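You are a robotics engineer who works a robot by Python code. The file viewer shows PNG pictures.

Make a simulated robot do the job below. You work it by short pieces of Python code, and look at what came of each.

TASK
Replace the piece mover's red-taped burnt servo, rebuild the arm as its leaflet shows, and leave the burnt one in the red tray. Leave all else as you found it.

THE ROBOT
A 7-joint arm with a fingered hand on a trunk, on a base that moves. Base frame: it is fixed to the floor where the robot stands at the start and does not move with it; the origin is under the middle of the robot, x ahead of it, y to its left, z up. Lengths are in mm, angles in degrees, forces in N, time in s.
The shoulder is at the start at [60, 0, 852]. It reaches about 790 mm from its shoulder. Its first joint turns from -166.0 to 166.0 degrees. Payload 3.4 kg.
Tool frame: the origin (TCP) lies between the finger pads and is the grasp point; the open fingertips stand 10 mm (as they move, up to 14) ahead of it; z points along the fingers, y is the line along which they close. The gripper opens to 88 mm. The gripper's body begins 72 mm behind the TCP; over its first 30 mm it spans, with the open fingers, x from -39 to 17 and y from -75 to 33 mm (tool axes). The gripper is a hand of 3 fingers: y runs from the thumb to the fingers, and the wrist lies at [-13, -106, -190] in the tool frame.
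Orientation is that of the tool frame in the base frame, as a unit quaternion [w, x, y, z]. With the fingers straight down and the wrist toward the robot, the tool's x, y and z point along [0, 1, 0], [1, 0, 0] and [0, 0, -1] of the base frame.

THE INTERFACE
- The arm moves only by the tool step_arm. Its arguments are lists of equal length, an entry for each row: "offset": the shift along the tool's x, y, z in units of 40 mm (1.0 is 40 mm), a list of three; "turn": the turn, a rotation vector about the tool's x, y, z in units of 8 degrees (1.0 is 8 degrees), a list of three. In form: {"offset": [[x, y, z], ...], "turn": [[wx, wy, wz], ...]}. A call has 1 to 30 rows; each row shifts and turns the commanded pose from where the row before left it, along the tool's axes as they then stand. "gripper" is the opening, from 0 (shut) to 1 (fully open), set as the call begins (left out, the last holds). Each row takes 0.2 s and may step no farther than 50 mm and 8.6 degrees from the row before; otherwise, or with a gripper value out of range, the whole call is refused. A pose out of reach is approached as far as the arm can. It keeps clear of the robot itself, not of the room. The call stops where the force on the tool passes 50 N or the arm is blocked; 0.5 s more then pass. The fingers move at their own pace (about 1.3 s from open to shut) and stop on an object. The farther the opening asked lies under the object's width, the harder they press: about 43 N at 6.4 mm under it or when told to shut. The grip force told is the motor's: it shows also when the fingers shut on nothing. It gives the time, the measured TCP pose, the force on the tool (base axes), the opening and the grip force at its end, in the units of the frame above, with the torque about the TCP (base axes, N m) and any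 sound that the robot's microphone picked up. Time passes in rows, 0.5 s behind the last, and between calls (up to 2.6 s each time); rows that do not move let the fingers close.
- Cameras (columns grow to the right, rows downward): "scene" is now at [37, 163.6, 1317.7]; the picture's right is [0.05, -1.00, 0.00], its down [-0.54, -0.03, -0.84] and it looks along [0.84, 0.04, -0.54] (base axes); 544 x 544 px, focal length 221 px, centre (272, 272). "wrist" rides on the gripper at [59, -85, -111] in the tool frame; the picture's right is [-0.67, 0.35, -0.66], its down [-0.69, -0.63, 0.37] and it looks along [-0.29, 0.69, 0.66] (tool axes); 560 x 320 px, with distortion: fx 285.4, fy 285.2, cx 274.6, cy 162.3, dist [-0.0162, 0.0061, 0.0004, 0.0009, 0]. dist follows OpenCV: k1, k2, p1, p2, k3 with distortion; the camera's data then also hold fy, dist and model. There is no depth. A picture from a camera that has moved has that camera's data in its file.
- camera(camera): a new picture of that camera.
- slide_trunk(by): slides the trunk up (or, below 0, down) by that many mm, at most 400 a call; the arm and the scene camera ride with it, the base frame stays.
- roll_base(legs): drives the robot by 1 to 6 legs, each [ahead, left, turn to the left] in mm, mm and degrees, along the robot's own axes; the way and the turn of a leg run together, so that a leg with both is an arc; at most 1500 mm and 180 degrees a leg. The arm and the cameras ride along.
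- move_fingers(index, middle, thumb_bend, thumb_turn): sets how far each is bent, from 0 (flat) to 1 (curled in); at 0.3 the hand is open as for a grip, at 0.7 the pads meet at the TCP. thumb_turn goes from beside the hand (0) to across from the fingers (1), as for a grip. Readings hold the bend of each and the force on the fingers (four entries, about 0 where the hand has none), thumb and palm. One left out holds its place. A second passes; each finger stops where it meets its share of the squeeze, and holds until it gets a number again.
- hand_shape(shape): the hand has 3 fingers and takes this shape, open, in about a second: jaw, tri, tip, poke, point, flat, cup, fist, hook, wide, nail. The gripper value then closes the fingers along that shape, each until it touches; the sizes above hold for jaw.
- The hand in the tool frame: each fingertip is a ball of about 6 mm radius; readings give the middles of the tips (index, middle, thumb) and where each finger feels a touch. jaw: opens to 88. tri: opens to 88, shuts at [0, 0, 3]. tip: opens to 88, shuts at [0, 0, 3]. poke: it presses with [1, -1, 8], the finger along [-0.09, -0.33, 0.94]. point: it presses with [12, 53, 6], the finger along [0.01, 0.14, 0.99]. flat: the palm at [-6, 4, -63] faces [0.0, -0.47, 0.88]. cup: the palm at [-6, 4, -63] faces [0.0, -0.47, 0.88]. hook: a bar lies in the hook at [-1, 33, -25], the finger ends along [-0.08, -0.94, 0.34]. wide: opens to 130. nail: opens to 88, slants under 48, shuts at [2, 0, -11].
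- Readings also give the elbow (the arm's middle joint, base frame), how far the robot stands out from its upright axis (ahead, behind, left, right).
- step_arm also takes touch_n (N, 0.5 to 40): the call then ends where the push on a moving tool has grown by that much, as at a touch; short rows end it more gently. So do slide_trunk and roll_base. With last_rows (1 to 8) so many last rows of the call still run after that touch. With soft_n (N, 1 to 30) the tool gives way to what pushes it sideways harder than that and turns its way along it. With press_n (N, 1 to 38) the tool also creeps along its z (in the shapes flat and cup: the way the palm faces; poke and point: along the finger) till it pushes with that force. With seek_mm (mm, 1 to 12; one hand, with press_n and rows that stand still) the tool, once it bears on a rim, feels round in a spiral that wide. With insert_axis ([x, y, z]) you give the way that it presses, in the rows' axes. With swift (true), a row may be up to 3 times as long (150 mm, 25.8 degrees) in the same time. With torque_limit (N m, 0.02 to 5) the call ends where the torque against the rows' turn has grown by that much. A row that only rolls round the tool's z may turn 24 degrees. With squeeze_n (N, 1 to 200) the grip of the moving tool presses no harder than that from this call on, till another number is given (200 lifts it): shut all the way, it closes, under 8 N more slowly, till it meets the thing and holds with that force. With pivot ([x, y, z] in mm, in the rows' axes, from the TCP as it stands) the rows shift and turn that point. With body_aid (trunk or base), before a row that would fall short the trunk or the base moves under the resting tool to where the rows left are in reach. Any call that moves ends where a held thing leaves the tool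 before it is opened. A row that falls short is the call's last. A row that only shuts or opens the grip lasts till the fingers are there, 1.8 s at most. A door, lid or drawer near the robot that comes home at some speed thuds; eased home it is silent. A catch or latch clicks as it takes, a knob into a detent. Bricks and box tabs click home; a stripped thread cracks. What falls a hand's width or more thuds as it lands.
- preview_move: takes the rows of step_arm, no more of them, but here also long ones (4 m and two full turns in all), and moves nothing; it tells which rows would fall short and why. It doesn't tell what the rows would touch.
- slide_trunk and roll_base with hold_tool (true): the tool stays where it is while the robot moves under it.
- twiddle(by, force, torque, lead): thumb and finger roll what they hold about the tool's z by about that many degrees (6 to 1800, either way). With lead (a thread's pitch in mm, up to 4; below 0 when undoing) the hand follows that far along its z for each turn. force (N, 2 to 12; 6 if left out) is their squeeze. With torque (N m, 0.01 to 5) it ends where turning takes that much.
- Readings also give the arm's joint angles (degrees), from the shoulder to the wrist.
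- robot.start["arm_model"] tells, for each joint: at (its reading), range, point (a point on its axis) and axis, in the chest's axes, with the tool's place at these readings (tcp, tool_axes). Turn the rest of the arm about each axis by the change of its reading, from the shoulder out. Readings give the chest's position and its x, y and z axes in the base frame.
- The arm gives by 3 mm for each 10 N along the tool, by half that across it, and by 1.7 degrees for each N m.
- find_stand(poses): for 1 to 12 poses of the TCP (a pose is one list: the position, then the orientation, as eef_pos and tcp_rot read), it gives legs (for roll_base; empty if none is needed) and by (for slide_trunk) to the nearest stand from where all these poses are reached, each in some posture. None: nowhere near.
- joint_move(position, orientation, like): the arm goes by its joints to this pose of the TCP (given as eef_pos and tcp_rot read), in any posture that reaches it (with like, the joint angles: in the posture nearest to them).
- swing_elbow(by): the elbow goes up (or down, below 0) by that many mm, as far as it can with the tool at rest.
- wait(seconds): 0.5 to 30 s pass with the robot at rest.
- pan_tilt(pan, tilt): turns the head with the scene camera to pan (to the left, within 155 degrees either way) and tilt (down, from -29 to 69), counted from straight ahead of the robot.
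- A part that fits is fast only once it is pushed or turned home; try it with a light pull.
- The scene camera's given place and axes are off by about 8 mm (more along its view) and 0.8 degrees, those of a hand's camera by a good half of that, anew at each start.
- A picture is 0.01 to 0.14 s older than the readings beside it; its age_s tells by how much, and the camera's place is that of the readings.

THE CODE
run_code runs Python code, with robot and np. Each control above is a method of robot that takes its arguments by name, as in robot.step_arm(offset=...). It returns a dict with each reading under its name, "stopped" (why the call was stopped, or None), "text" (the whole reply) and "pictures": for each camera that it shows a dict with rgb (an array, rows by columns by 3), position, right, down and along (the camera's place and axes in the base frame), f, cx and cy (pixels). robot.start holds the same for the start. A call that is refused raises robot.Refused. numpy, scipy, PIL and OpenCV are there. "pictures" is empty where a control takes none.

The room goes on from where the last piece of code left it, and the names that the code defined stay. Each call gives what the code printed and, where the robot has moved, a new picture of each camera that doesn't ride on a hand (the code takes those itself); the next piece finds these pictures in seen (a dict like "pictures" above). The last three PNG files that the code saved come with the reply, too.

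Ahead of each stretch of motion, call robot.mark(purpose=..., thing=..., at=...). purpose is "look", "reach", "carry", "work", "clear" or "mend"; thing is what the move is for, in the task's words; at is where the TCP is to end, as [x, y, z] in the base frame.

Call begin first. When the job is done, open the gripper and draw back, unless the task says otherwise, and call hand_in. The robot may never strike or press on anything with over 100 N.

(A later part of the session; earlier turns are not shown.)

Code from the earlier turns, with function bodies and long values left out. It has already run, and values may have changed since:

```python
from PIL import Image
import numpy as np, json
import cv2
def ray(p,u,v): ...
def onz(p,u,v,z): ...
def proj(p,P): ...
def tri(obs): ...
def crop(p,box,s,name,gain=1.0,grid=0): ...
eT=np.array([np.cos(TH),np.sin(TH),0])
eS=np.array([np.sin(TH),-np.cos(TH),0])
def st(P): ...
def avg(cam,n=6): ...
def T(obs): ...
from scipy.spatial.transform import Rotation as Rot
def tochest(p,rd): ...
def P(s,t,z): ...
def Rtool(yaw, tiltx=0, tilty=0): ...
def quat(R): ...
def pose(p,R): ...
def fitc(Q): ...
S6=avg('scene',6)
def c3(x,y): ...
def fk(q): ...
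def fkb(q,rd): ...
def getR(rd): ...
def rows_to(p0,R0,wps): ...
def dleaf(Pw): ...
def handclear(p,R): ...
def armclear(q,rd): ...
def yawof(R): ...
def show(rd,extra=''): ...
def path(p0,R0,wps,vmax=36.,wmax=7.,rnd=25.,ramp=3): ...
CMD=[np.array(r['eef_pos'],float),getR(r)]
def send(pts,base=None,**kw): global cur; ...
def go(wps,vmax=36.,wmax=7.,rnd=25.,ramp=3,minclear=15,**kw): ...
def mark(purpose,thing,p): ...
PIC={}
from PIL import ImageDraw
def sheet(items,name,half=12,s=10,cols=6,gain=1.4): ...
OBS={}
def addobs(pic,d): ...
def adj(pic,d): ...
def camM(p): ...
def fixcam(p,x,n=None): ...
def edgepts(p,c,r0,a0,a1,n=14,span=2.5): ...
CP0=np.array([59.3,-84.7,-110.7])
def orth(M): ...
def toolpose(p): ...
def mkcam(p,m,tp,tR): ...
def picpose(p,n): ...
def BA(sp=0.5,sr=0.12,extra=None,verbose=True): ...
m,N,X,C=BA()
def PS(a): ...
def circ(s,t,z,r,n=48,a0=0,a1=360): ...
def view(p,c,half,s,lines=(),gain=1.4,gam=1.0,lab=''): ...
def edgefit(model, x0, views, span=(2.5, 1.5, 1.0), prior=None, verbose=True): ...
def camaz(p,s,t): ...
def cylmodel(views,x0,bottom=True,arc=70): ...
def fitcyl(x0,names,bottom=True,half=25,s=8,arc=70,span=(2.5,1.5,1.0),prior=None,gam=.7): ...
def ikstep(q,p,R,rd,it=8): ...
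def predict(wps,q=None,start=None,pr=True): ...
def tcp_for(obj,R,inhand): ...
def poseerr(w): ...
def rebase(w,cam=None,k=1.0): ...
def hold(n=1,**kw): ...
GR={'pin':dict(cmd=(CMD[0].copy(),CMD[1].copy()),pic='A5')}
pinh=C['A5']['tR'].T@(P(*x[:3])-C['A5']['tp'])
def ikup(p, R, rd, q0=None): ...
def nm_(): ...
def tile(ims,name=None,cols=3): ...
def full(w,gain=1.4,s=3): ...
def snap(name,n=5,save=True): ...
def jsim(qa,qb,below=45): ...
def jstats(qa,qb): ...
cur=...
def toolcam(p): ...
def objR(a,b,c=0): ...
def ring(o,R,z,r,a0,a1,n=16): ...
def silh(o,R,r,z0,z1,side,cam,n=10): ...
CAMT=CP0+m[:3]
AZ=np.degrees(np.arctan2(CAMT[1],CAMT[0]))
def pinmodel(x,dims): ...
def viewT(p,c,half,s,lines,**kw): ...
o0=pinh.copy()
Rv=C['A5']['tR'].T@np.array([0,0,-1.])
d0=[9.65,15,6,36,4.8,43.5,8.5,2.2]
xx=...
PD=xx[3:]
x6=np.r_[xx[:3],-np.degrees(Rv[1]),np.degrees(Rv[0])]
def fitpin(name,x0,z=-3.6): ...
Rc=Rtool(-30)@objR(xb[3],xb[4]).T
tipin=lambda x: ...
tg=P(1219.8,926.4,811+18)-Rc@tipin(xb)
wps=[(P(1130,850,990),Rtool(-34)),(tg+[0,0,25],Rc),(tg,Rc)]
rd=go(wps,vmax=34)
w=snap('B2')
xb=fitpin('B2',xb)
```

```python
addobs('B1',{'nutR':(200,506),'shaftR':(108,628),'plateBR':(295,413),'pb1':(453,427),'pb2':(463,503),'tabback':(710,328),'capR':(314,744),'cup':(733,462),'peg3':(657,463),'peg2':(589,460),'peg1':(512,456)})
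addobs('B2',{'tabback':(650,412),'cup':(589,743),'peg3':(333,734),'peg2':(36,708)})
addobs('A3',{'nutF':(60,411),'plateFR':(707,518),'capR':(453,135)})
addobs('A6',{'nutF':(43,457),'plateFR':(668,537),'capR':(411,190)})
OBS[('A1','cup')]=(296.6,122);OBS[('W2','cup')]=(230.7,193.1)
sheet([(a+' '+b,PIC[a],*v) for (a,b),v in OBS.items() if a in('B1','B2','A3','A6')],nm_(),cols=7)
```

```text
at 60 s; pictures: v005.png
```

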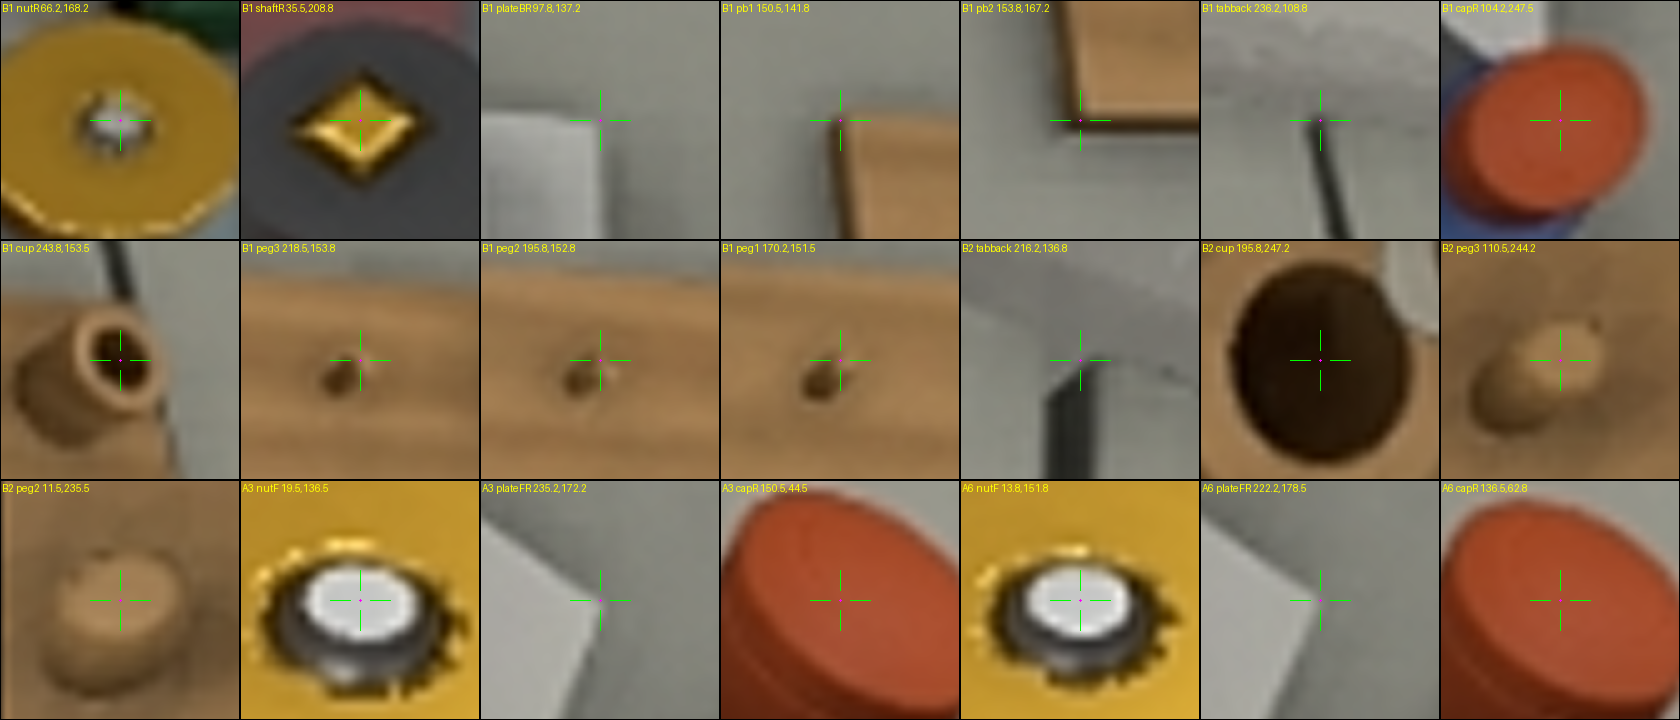

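```python
adj('B1',dict(pb2=(-.3,-.1),tabback=(-.6,0),capR=(-.3,.4),cup=(.2,0),peg1=(.3,.3),peg2=(.3,.3),peg3=(.2,.2),plateBR=(0,-.2),shaftR=(-.1,0)))
adj('B2',dict(cup=(.2,.3),peg3=(.2,0),peg2=(0,-.4)))
adj('A3',dict(nutF=(.1,.3),plateFR=(.3,.1),capR=(1.4,0))); adj('A6',dict(nutF=(-.2,.1),capR=(1.0,0)))
del OBS[('B2','tabback')]
OBS[('A3','capR')]=None;OBS[('A6','capR')]=None;del OBS[('A3','capR')],OBS[('A6','capR')]
addobs('A1',{'peg1':(725,346),'peg2':(780,355),'peg3':(831,364)})
m,N,X,C_=BA(); C.update(C_); CAMT=CP0+m[:3]
xc,ims=fitcyl([*st(X['cup']),7,0],['B2'],bottom=False,prior=[3,3,.01,2,1])
xb=fitpin('B2',xb); c=C['B2']
print('tip',st(c['tp']+c['tR']@tipin(xb)),'axis',np.round([(c['tR']@objR(xb[3],xb[4]))[:,2]@e for e in(eS,eT)],3), st(c['tp']-PIC['B2']['cmd'][0]))
```

```text
cost 42.1 rms 0.16 mount [-2.22  5.73  6.97 -0.15  0.44 -0.18 -0.14 -0.96] +- [0.37 0.4  0.48 0.1  0.1  0.12 0.14 0.18]
{'A1': [0.37, 0.05, -0.05, -0.07, 0.03, 0.01], 'A2': [-0.42, -0.01, -0.06, 0.01, 0.05, 0.1], 'A3': [-0.11, -0.19, -0.03, 0.01, 0.02, -0.04], 'A6': [0.51, 0.21, 0.13, 0.03, -0.06, -0.0], 'B1': [0.14, 0.07, -0.17, -0.01, 0.01, -0.03], 'B2': [-0.25, 0.03, -0.12, 0.01, 0.02, -0.01], 'W1': [0.12, -0.18, -0.09, -0.05, -0.16, 0.01], 'W2': [-0.34, 0.01, 0.43, 0.1, 0.05, 0.01]}
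{'capR': [962.6, 784.2, 870.6], 'cup': [1221.5, 927.6, 808.6], 'nutF': [882.8, 800.1, 843.5], 'nutL': [828.8, 878.5, 842.0], 'nutR': [938.1, 877.3, 843.0], 'pb1': [1056.5, 945.9, 785.8], 'pb2': [1057.1, 903.8, 786.0], 'peg1': [1082.0, 926.2, 796.6], 'peg2': [1126.9, 927.2, 796.7], 'peg3': [1172.0, 927.3, 797.6], 'pin': [882.1, 688.9, 883.0], 'plateBR': [983.3, 945.0, 789.1], 'plateFR': [981.6, 666.2, 789.2], 'shaftL': [853.0, 834.1, 846.5], 'shaftR': [912.6, 833.8, 846.4], 'tabback': [1252.0, 1045.6, 778.2]}
big []
tips [[5.4, 5.8, 6.3, 6.3], [6.0, 5.6, 5.5, 5.4], [6.2, 5.9, 6.0, 6.2], [5.7, 5.8, 6.3, 6.1], [6.3, 6.0, 5.5, 5.2]]
fit [1221.65  927.78  808.6     6.59    0.  ] n 41 med 0.1
fit [ 0.25  1.46 -3.61  1.46  0.28] n 91 med 0.21
tip [1218.5  928.7  829.3] axis [-0.012  0.037] [-0.4  0.6  0.3]
at 60 s; pictures: none, as the robot has not moved
```

```python
def rebase(name,k=1.0):
    w=PIC[name];c=C[name]; CMD[0]=CMD[0]+k*(c['tp']-w['cmd'][0]); 
    CMD[1]=Rot.from_rotvec(k*Rot.from_matrix(c['tR']@w['cmd'][1].T).as_rotvec()).as_matrix()@CMD[1]
rebase('B2')
Rc=Rtool(-30)@objR(1.2,0.1).T
tgt=lambda z: P(1221.6,927.7,z)-Rc@tipin(np.r_[xb[:3],1.2,0.1])
rd=go([(tgt(815),Rc),(tgt(783),Rc)],vmax=8,ramp=2,rnd=3,touch_n=3.5); show(rd)
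w=snap('B3',save=False); x3=fitpin('B3',xb); c=C['B3']; print('tip',st(c['tp']+c['tR']@tipin(x3)))
tile([viewT(w,(245,222),(70,45),8,pinmodel(x3,PD),gam=.7)])
```

```text
t=62.5 stop= stopped in row 6: the force on the tool changed by as much as was asked; the commanded pose now lies on the row's line, as far along as the tool got tcp [1222.2  926.6  862.3] yaw -29.8 zax [0.01  0.017] F [-0.1  0.4  1.9] Tq [ 0.01 -0.02 -0.03] w 14.6 grip 13.2 ff [8.1, 4.0, 0.1, 0.0, 10.5, 0.0]
   q [35.4, 68.8, 15.5, 53.1, -29.4, 22.5, 18.1] elbow [1066.9  562.5 1180.2] clear {'up': 120, 'el': 76, 'fore': 83, 'hand': 181} trunk 2.0 {'touch': [[4.2, 10.6, 3.8], [-6.2, 8.2, 2.9], [0.0, -9.7, 3.0]]}
fit [ 0.51  2.21 -3.61  2.5   0.98] n 87 med 0.28
tip [1221.   927.7  806.2]
at 62 s; pictures: scene, v006.png
```

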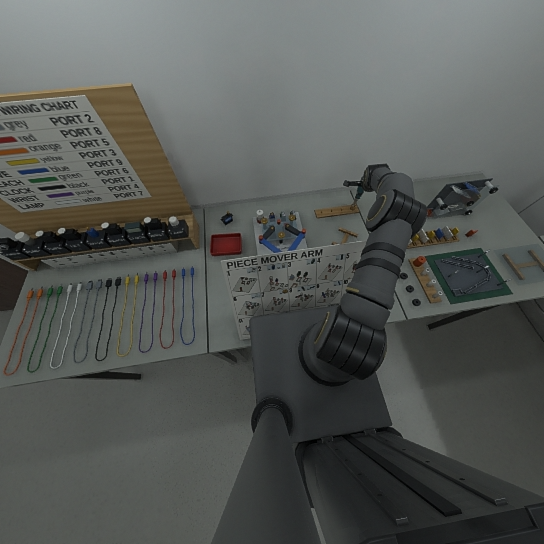

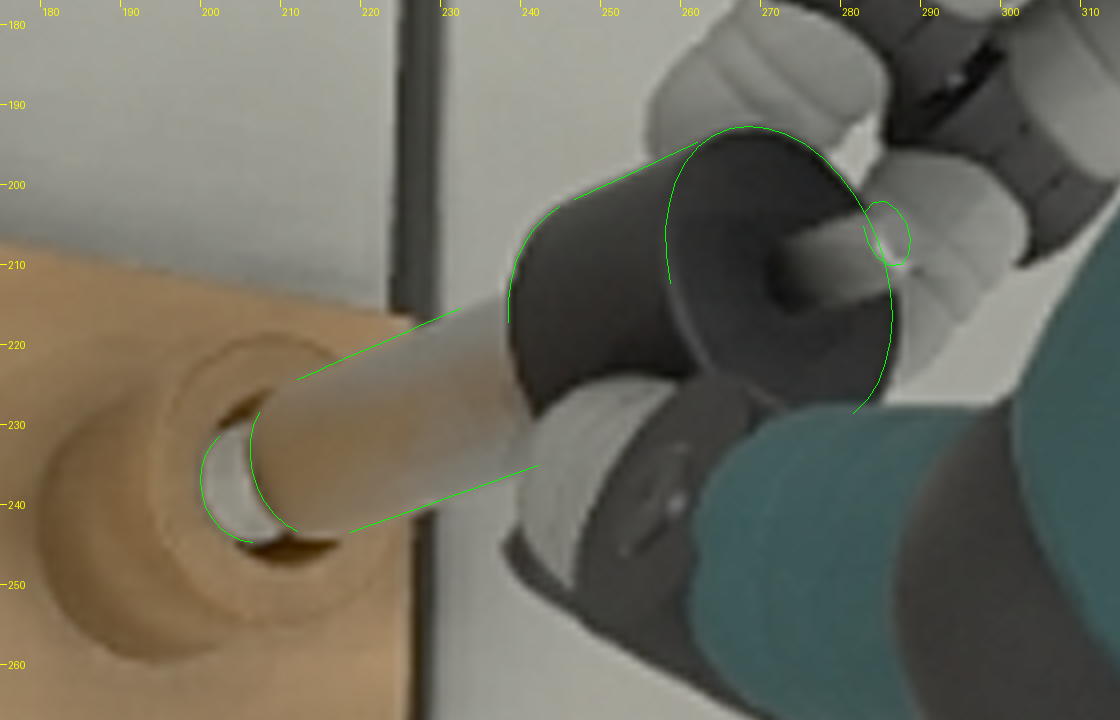

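```python
PD[3]=33.7;PD[5]=42.4
x2=fitpin('B2',xb); x3=fitpin('B3',x3); x6b=fitpin('A6',x6)
c=C['B3']; tipw=c['tp']+c['tR']@tipin(x3); print(st(tipw))
xc,ims=fitcyl([1221.6,927.7,808.6,11,0],['B3'],bottom=False,prior=[3,3,.01,2,1])
CMD[0]=np.array(c['tp']);CMD[1]=c['tR']
xm=(x2+x3)/2
Rc=Rtool(-30)@objR(xm[3],xm[4]).T
tgt=lambda z: P(xc[0],xc[1],z)-Rc@tipin(xm)
mark('mend','the tip pin, into the cup',tgt(786))
rd=go([(tgt(811.5),Rc)],vmax=3,ramp=1); show(rd)
w=snap('B4',save=False); x4=fitpin('B4',xm); c=C['B4']; print('tip',st(c['tp']+c['tR']@tipin(x4)))
xc,ims=fitcyl([1221.6,927.7,808.6,11,0],['B4'],bottom=False,prior=[3,3,.01,2,1])
tile([viewT(w,(245,222),(70,45),8,pinmodel(x4,PD),gam=.7)]+ims,cols=1)
```

```text
fit [ 0.1   1.51 -3.61  2.68  1.33] n 89 med 0.21
fit [ 0.38  2.37 -3.61  4.05  2.  ] n 85 med 0.23
fit [ 0.34  1.17 -3.6   1.6   0.76] n 96 med 0.13
[1219.6  927.   808.7]
fit [1222.23  927.92  808.6    11.12    0.  ] n 33 med 0.13
 t=63.4 stop= None tcp [1220.9  924.5  864.6] yaw -30.2 zax [0.056 0.031] F [-1.2 -0.9  0.4] Tq [ 0.05  0.01 -0.01] w 13.3 grip 10.6 ff [6.8, 4.6, 0.1, 0.1, 8.6, 0.0]
   q [32.5, 66.2, 10.2, 57.4, -30.9, 18.6, 23.3] elbow [1054.9  567.  1189.6] clear {'up': 126, 'el': 86, 'fore': 89, 'hand': 175} trunk 2.0 {'touch': [[3.0, 9.7, 2.6], [-6.4, 7.6, 3.4], [0.3, -9.0, 2.5]]}
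fit [ 0.41  1.37 -3.61  1.69  1.94] n 85 med 0.2
tip [1221.7  927.7  811.3]
fit [1221.79  928.71  808.6    11.19    0.  ] n 32 med 0.22
at 63 s; pictures: scene, v007.png
```

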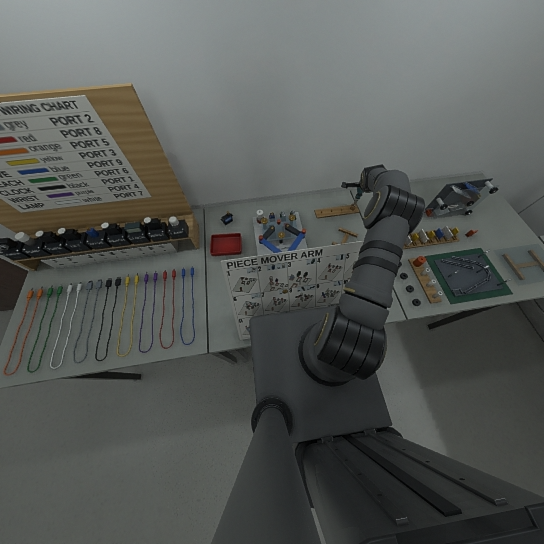

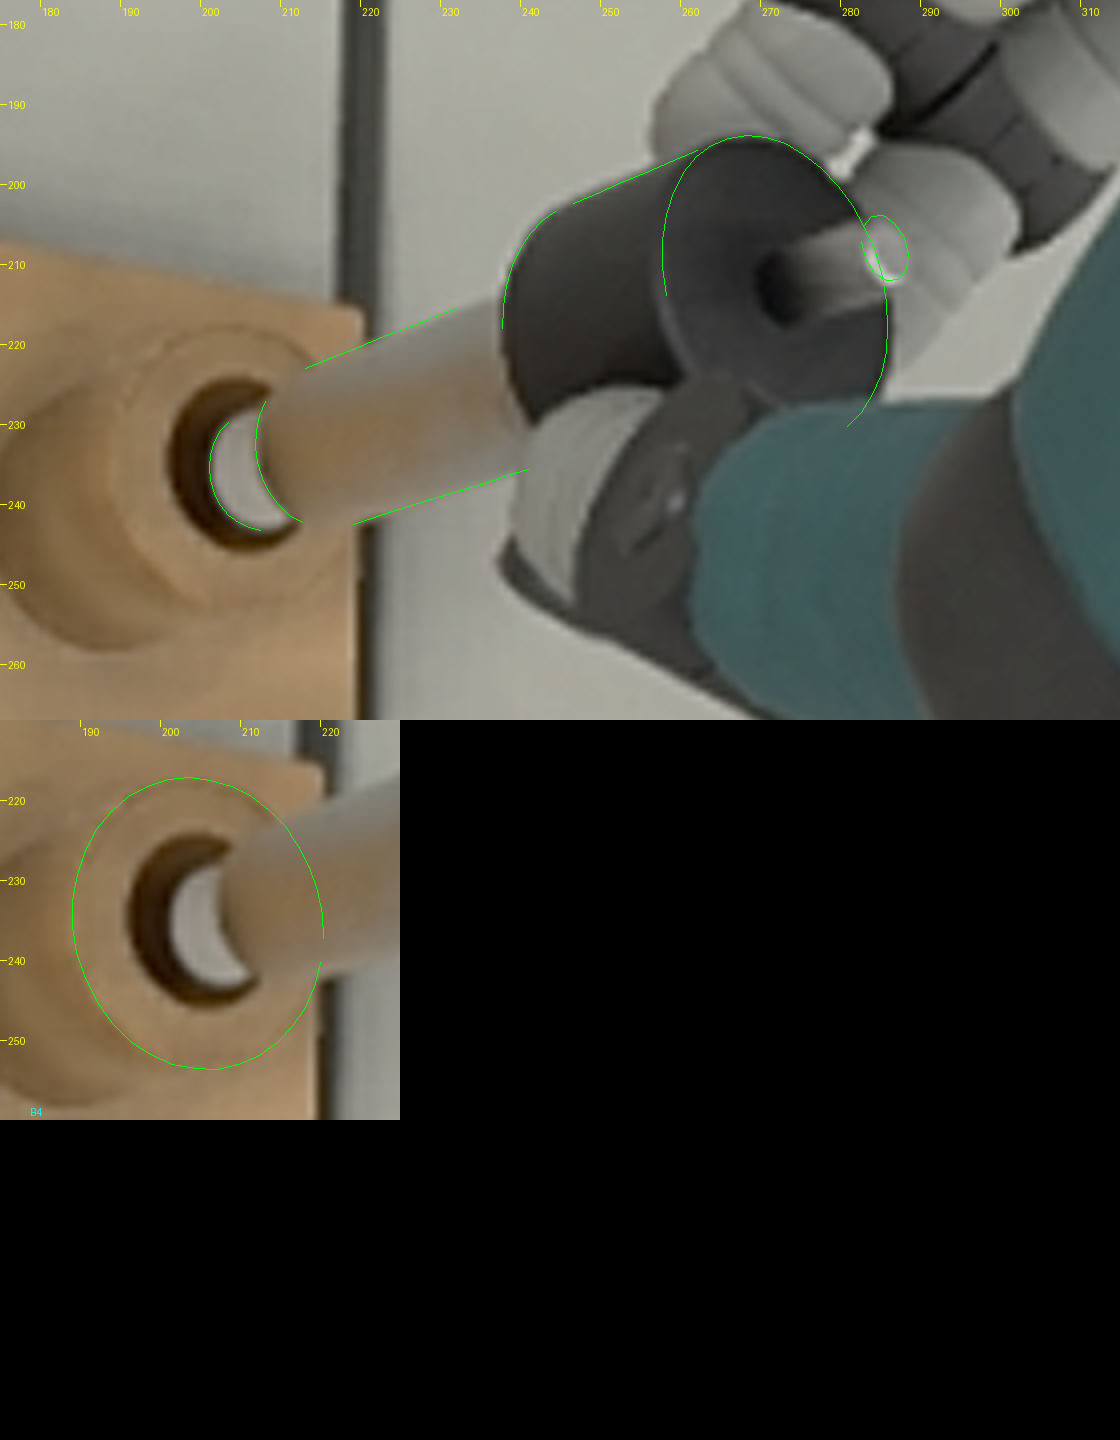

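```python
p0=CMD[0]+P(0,0.8,0)
mark('carry','the tip pin, into the cup',p0+[0,0,-26])
rd=go([(p0+[0,0,-3],CMD[1]),(p0+[0,0,-30],CMD[1])],vmax=4,ramp=1,rnd=1,touch_n=3); show(rd)
w=snap('B5',save=False); x5=fitpin('B5',x4); c=C['B5']; print('tip',st(c['tp']+c['tR']@tipin(x5)))
tile([viewT(w,(245,222),(70,45),8,[],gam=.7)])
```

```text
t=65.7 stop= stopped in row 9: the force on the tool changed by as much as was asked; the commanded pose now lies on the row's line, as far along as the tool got tcp [1220.7  927.   842.8] yaw -30.2 zax [0.056 0.031] F [-0.3  0.1  1.6] Tq [ 0.02  0.01 -0.02] w 12.5 grip 11.9 ff [7.4, 4.0, 0.0, 0.0, 9.7, 0.0]
   q [31.8, 69.9, 9.4, 54.5, -30.7, 17.5, 23.5] elbow [1053.4  571.6 1173.1] clear {'up': 113, 'el': 69, 'fore': 77, 'hand': 178} trunk 2.0 {'touch': [[3.8, 10.3, 3.2], [-5.9, 7.2, 4.2], [-0.4, -8.8, 2.6]]}
fit [ 0.58  2.18 -3.61  2.63  1.1 ] n 78 med 0.25
tip [1222.1  928.6  789.6]
at 66 s; pictures: scene, v008.png
```

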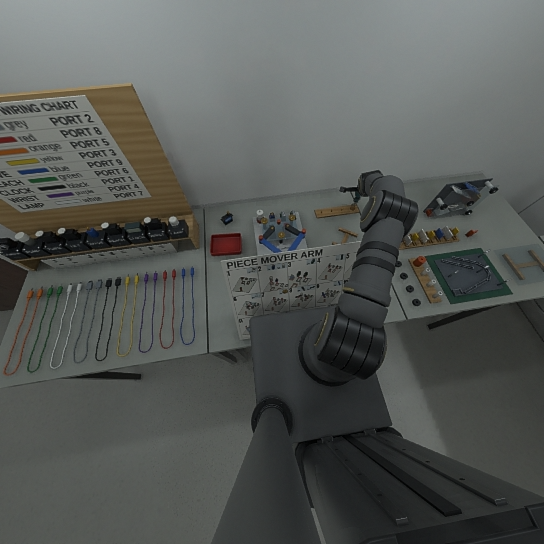

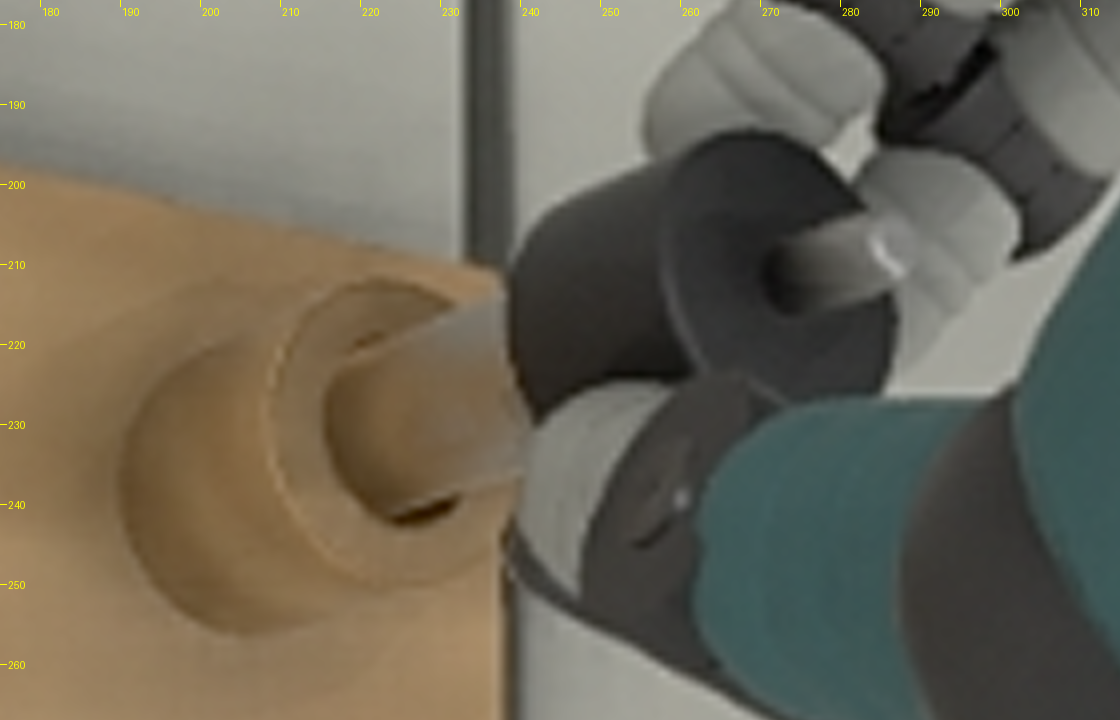

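```python
GR['pin_park']=dict(cmd=(C['B5']['tp'].copy(),C['B5']['tR'].copy()))
CMD[:]=[C['B5']['tp'].copy(),C['B5']['tR'].copy()]
mark('clear','the tip pin',CMD[0]+[0,0,40])
rd=hold(1,gripper=0.42); show(rd)
w=snap('B6',save=False)
Rk=Rtool(-45); pk=tcp_for((962.6,784.1,866.3),Rk,(-1.2,0.6,3))
mark('reach','the right red cap',pk)
wps=[(CMD[0]+[0,0,55],CMD[1]),(P(1010,815,935),Rtool(-43)),(pk+[0,0,35],Rk)]
predict(wps)
rd=go(wps,vmax=34,gripper=0.38); show(rd)
w=snap('C1'); print(poseerr(w))
tile([viewT(PIC['B6'],(245,222),(70,45),8,[],gam=.7)])
```

```text
t=67.1 stop= None tcp [1220.7  926.9  842.6] yaw -30.2 zax [0.056 0.031] F [ 0.5  0.5 -0.5] Tq [ 0.03 -0.01 -0.02] w 35.1 grip 0.1 ff [0.1, 0.1, 0.1, 0.0, 0.0, 0.0]
   q [31.8, 69.9, 9.3, 54.6, -30.7, 17.5, 23.5] elbow [1053.4  571.6 1173.1] clear {'up': 113, 'el': 69, 'fore': 77, 'hand': 178} trunk 2.0 {'mean force': [0.12, 0.04, 0.31]}
pred q [-42.  34. -41. 119. -37.  14.  89.] elbow [ 828.6  491.8 1316.7] end {'up': 194, 'el': 229, 'fore': 70, 'hand': 60} worst {'up': 115, 'el': 72, 'fore': 70, 'hand': 60} err 0.0
 t=70.5 stop= None tcp [960.9 783.5 904.3] yaw -44.5 zax [0.004 0.004] F [-0.4  0.6  0.3] Tq [-0.   -0.01 -0.01] w 34.5 grip 0.0 ff [0.0, 0.0, 0.1, 0.1, 0.0, 0.0]
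   q [-42.7, 33.9, -42.0, 119.9, -36.1, 12.8, 88.4] elbow [ 826.2  491.5 1314.2] clear {'up': 194, 'el': 230, 'fore': 68, 'hand': 57} trunk 2.0 {}
(array([ 0.1, -1.4,  0.1]), array([ 0.05, -0.22,  0.52]))
at 71 s; pictures: scene, v009.png, v010.png
```

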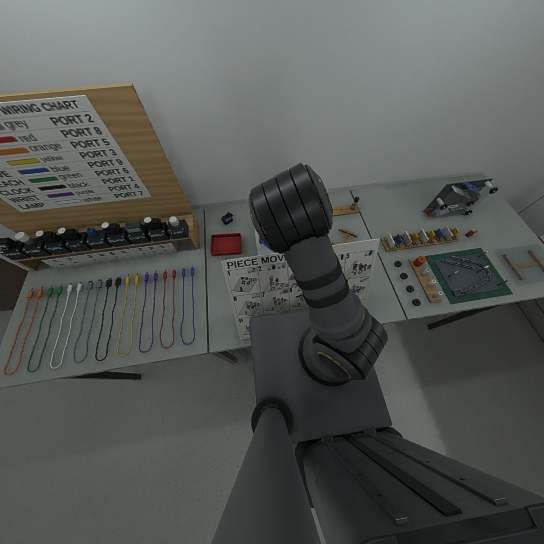

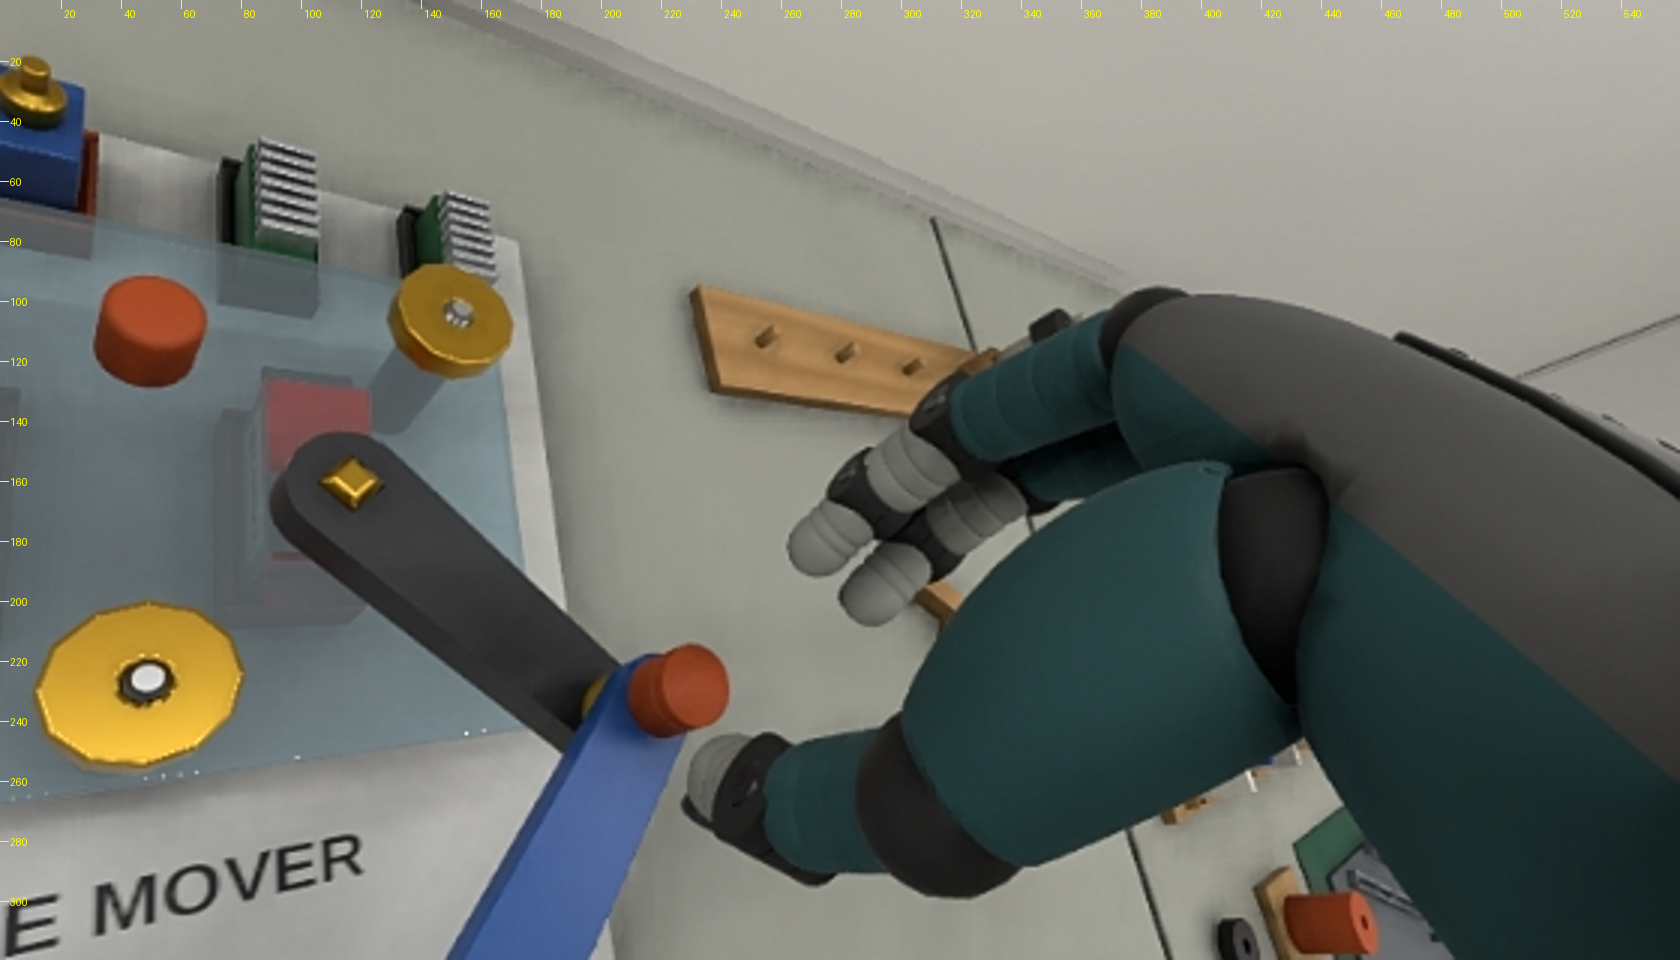

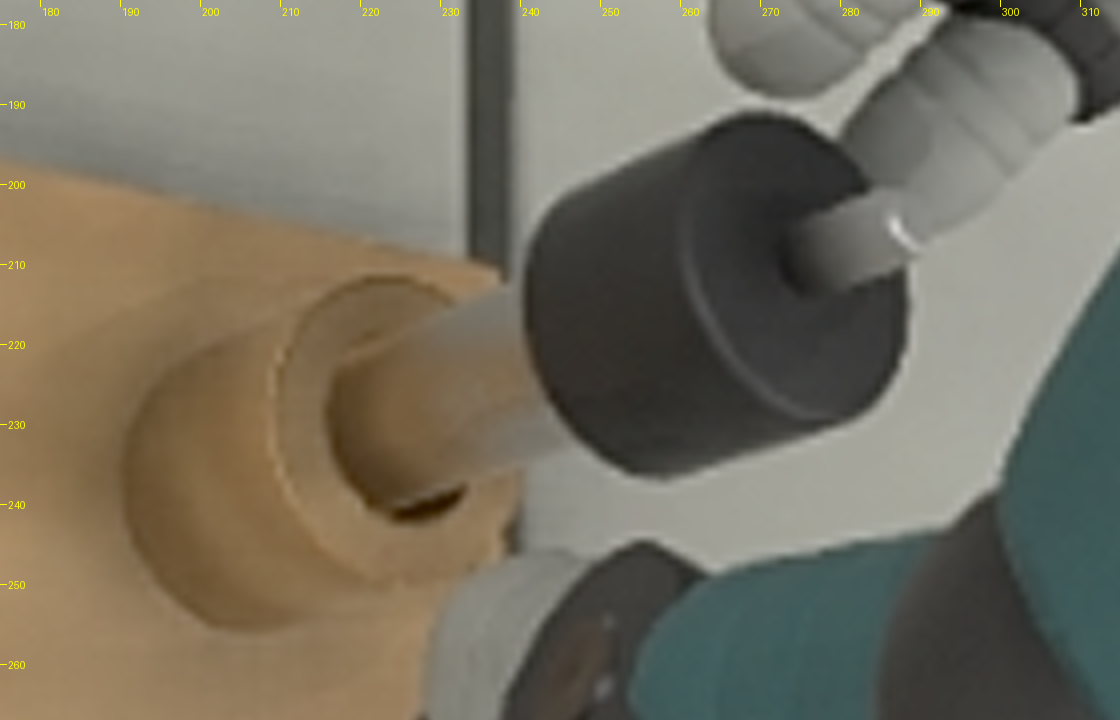

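```python
addobs('C1',{'nutR':(461,310),'nutF':(148,678),'shaftR':(353,479),'plateBR':(518,240),'pb1':(698,286),'pb2':(720,386),'tabback':(933,218),'capR':(695,685),'peg1':(773,332),'peg2':(853,348),'peg3':(918,362)})
m,N,X,C_=BA(); C.update(C_); CAMT=CP0+m[:3]
def ortho(p,z,s0=560,s1=1300,t0=600,t1=1060,k=2.0,gain=1.4):
    ss,tt=np.meshgrid(np.arange(s0,s1,1/k),np.arange(t1,t0,-1/k))
    Pw=PS(np.c_[ss.ravel(),tt.ravel(),np.full(ss.size,z)]); q=proj(p,Pw); bad=((Pw-p['position'])@p['along'])<20; q[bad]=-99
    a=cv2.remap(np.clip(p['rgb']*gain,0,255).astype(np.uint8),q[:,0].reshape(ss.shape).astype(np.float32),q[:,1].reshape(ss.shape).astype(np.float32),cv2.INTER_CUBIC)
    im=Image.fromarray(a);d=ImageDraw.Draw(im);g=50 if s1-s0>300 else 10
    for s_ in range((int(s0)//g+1)*g,int(s1),g):
        for t_ in range((int(t0)//g+1)*g,int(t1),g):
            x,y=(s_-s0)*k,(t1-t_)*k; d.point([(x,y),(x+1,y),(x,y+1),(x-1,y),(x,y-1)],fill=(255,255,0))
        d.text(((s_-s0)*k-8,2),str(s_),fill=(255,255,0))
    for t_ in range((int(t0)//g+1)*g,int(t1),g): d.text((2,(t1-t_)*k-5),str(t_),fill=(255,255,0))
    return im
tile([ortho(C['W2'],785,k=2.2)])
tile([ortho(C['A1'],833,780,990,760,920,k=4),ortho(C['C1'],833,780,990,760,920,k=4),ortho(C['W2'],833,780,990,760,920,k=4),ortho(C['B1'],833,780,990,760,920,k=4)],cols=2)
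tile([ortho(S6,800,k=2.2)])
```

```text
cost 51.6 rms 0.18 mount [-2.21  5.59  6.93 -0.11  0.45 -0.11 -0.15 -0.92] +- [0.35 0.38 0.47 0.09 0.09 0.11 0.14 0.18]
{'A1': [0.5, -0.01, -0.02, -0.08, 0.01, 0.01], 'A2': [-0.4, 0.01, -0.01, -0.01, 0.02, 0.08], 'A3': [-0.01, -0.14, 0.05, 0.01, 0.01, -0.05], 'A6': [0.58, 0.26, 0.18, 0.03, -0.06, -0.01], 'B1': [0.07, 0.04, -0.15, -0.03, 0.0, -0.02], 'B2': [-0.14, 0.02, -0.11, 0.01, 0.01, -0.0], 'C1': [-0.34, -0.07, -0.22, 0.04, 0.09, -0.07], 'W1': [0.13, -0.15, -0.12, -0.06, -0.2, 0.05], 'W2': [-0.32, 0.04, 0.42, 0.1, 0.02, 0.05]}
{'capR': [962.4, 784.4, 871.4], 'cup': [1221.0, 927.5, 809.7], 'nutF': [882.7, 800.2, 844.4], 'nutL': [828.8, 878.3, 843.1], 'nutR': [937.9, 877.2, 843.9], 'pb1': [1055.9, 945.5, 788.0], 'pb2': [1056.7, 903.4, 787.6], 'peg1': [1082.3, 926.5, 796.6], 'peg2': [1126.9, 927.2, 797.4], 'peg3': [1172.1, 927.7, 797.2], 'pin': [882.1, 689.1, 883.4], 'plateBR': [983.1, 944.8, 790.1], 'plateFR': [981.4, 666.5, 789.8], 'shaftL': [852.9, 834.0, 847.5], 'shaftR': [912.5, 833.7, 847.2], 'tabback': [1251.0, 1044.9, 780.2]}
big []
tips [[5.4, 5.8, 6.3, 6.3], [6.0, 5.6, 5.5, 5.4], [6.3, 6.0, 6.0, 6.2], [5.7, 5.8, 6.2, 6.1], [6.3, 6.0, 5.5, 5.1]]
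at 71 s; pictures: v011.png, v012.png, v013.png
```

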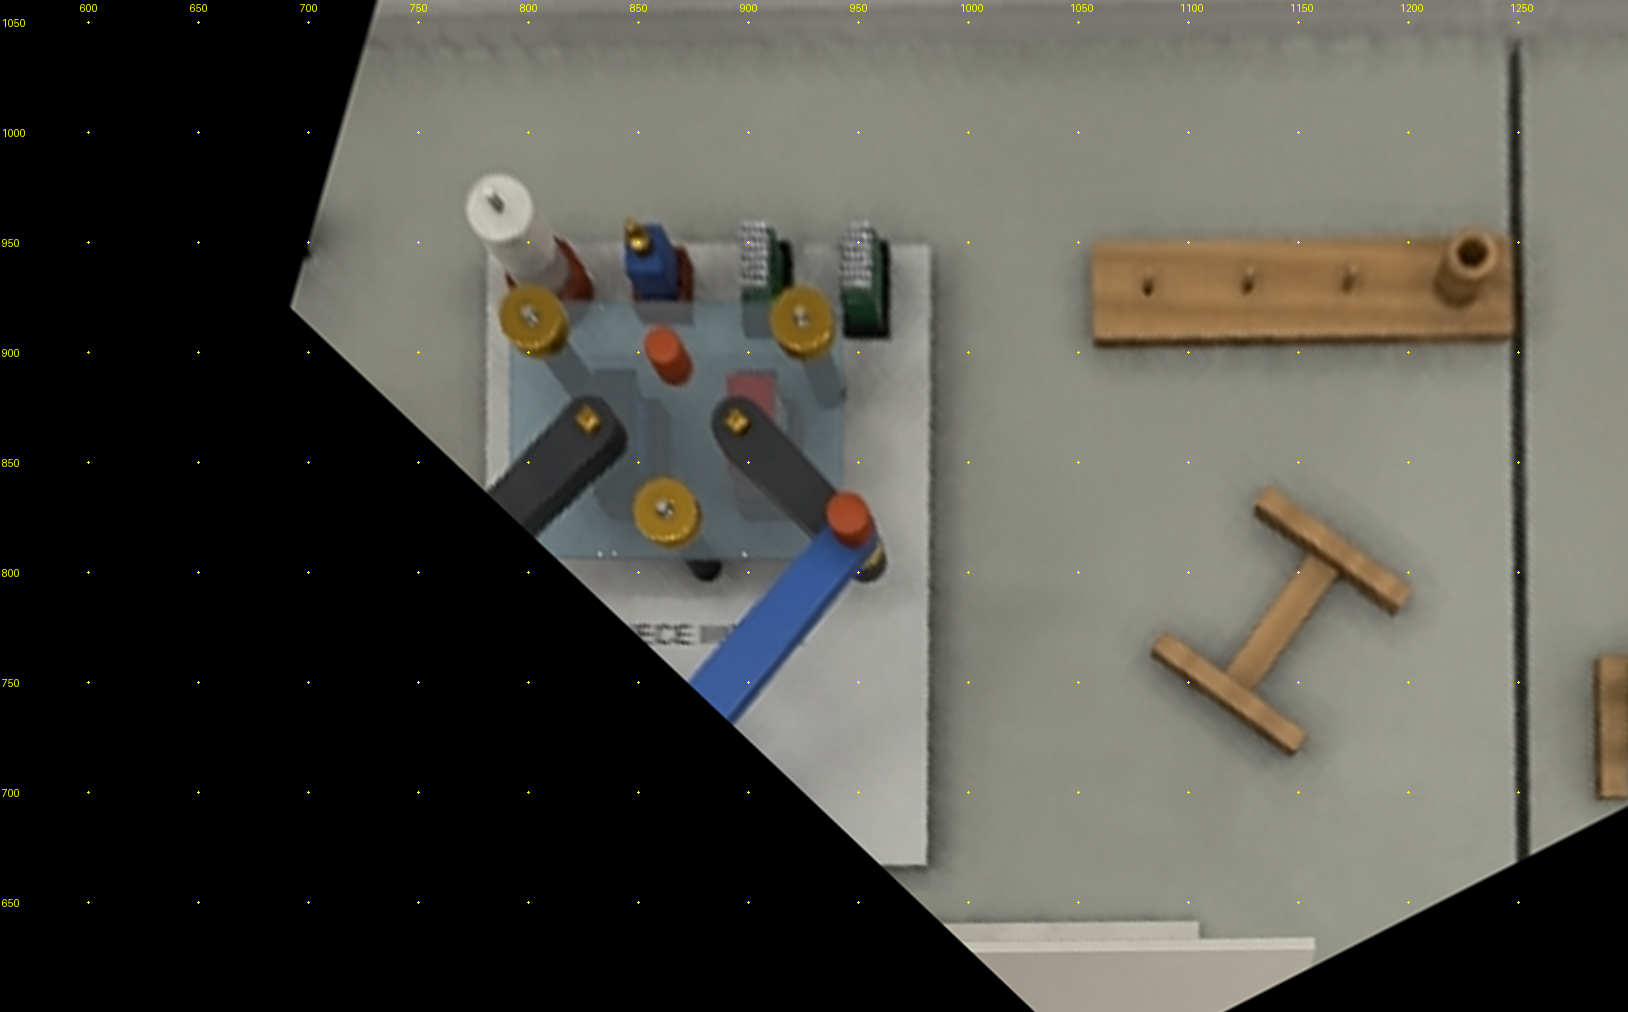

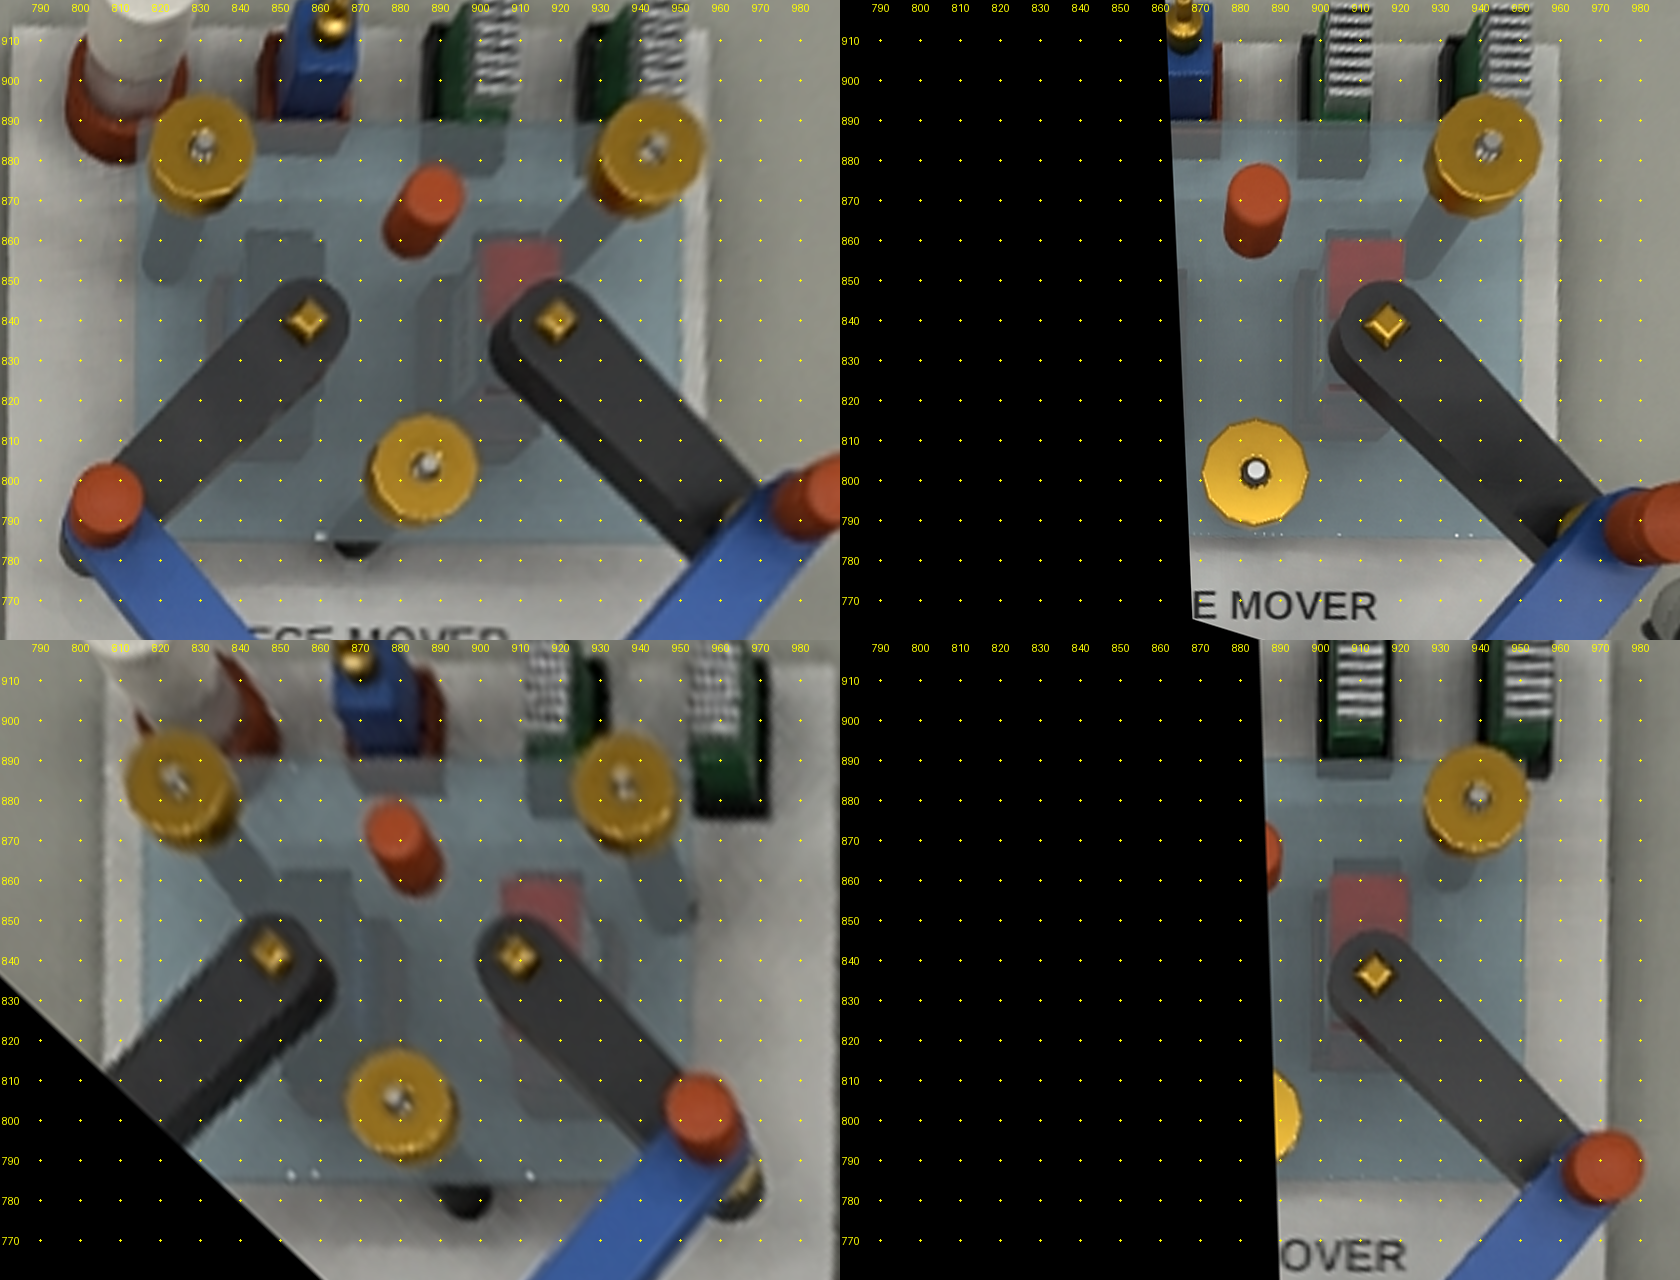

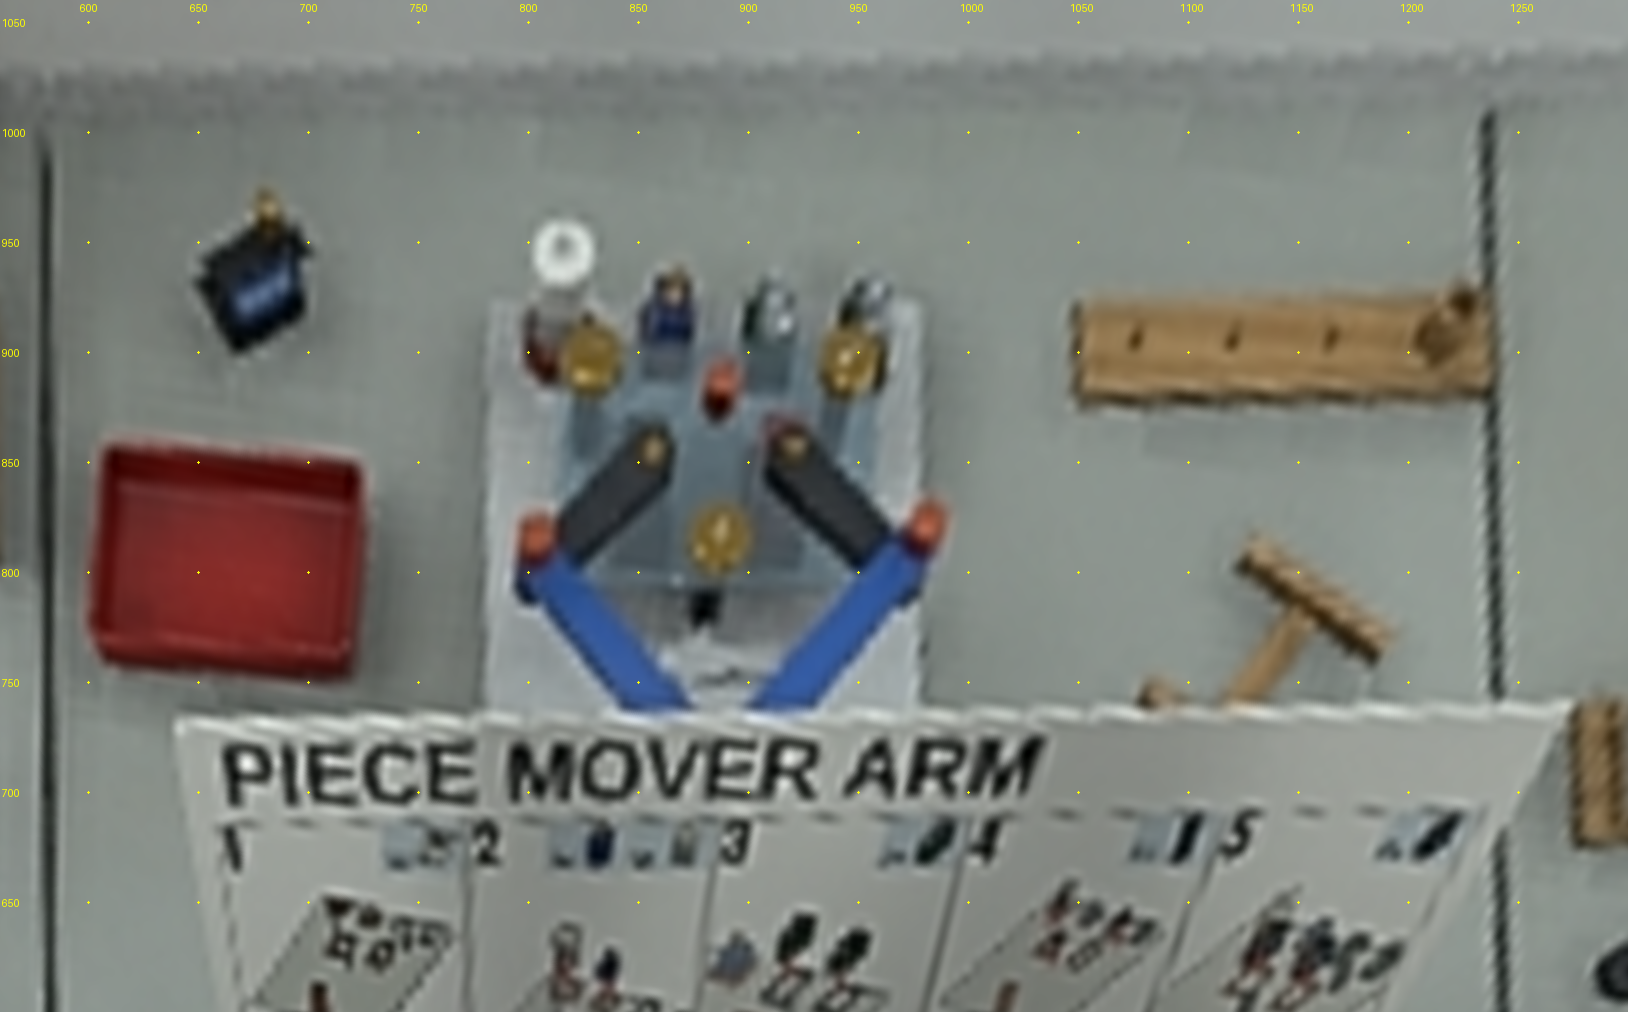

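```python
xnR,i1=fitcyl([937.9,877.2,841,12.8,7],['A1','A2','C1','B1'],half=28,s=7,arc=50)
xnF,i2=fitcyl([882.7,800.2,841,12.8,7],['A1','A2','C1','A6'],half=42,s=4.7,arc=50)
xk,i3=fitcyl([883,863,848.5,7.3,15],['A1','C1','W2'],half=28,s=7,arc=60)
xr,i4=fitcyl([962.4,784.3,871.3,7.8,12],['C1'],half=28,s=7,arc=60,prior=[3,3,.01,1,1])
tile(i1+i2+i3+i4,cols=4)
```

```text
fit [937.94 877.52 841.48  12.61   7.12] n 191 med 0.26
fit [882.84 800.26 841.17  12.16   7.23] n 171 med 0.34
fit [883.16 863.42 846.42   7.19  14.7 ] n 154 med 0.16
fit [962.94 784.48 871.3    7.77  12.45] n 52 med 0.13
at 71 s; pictures: v014.png
```

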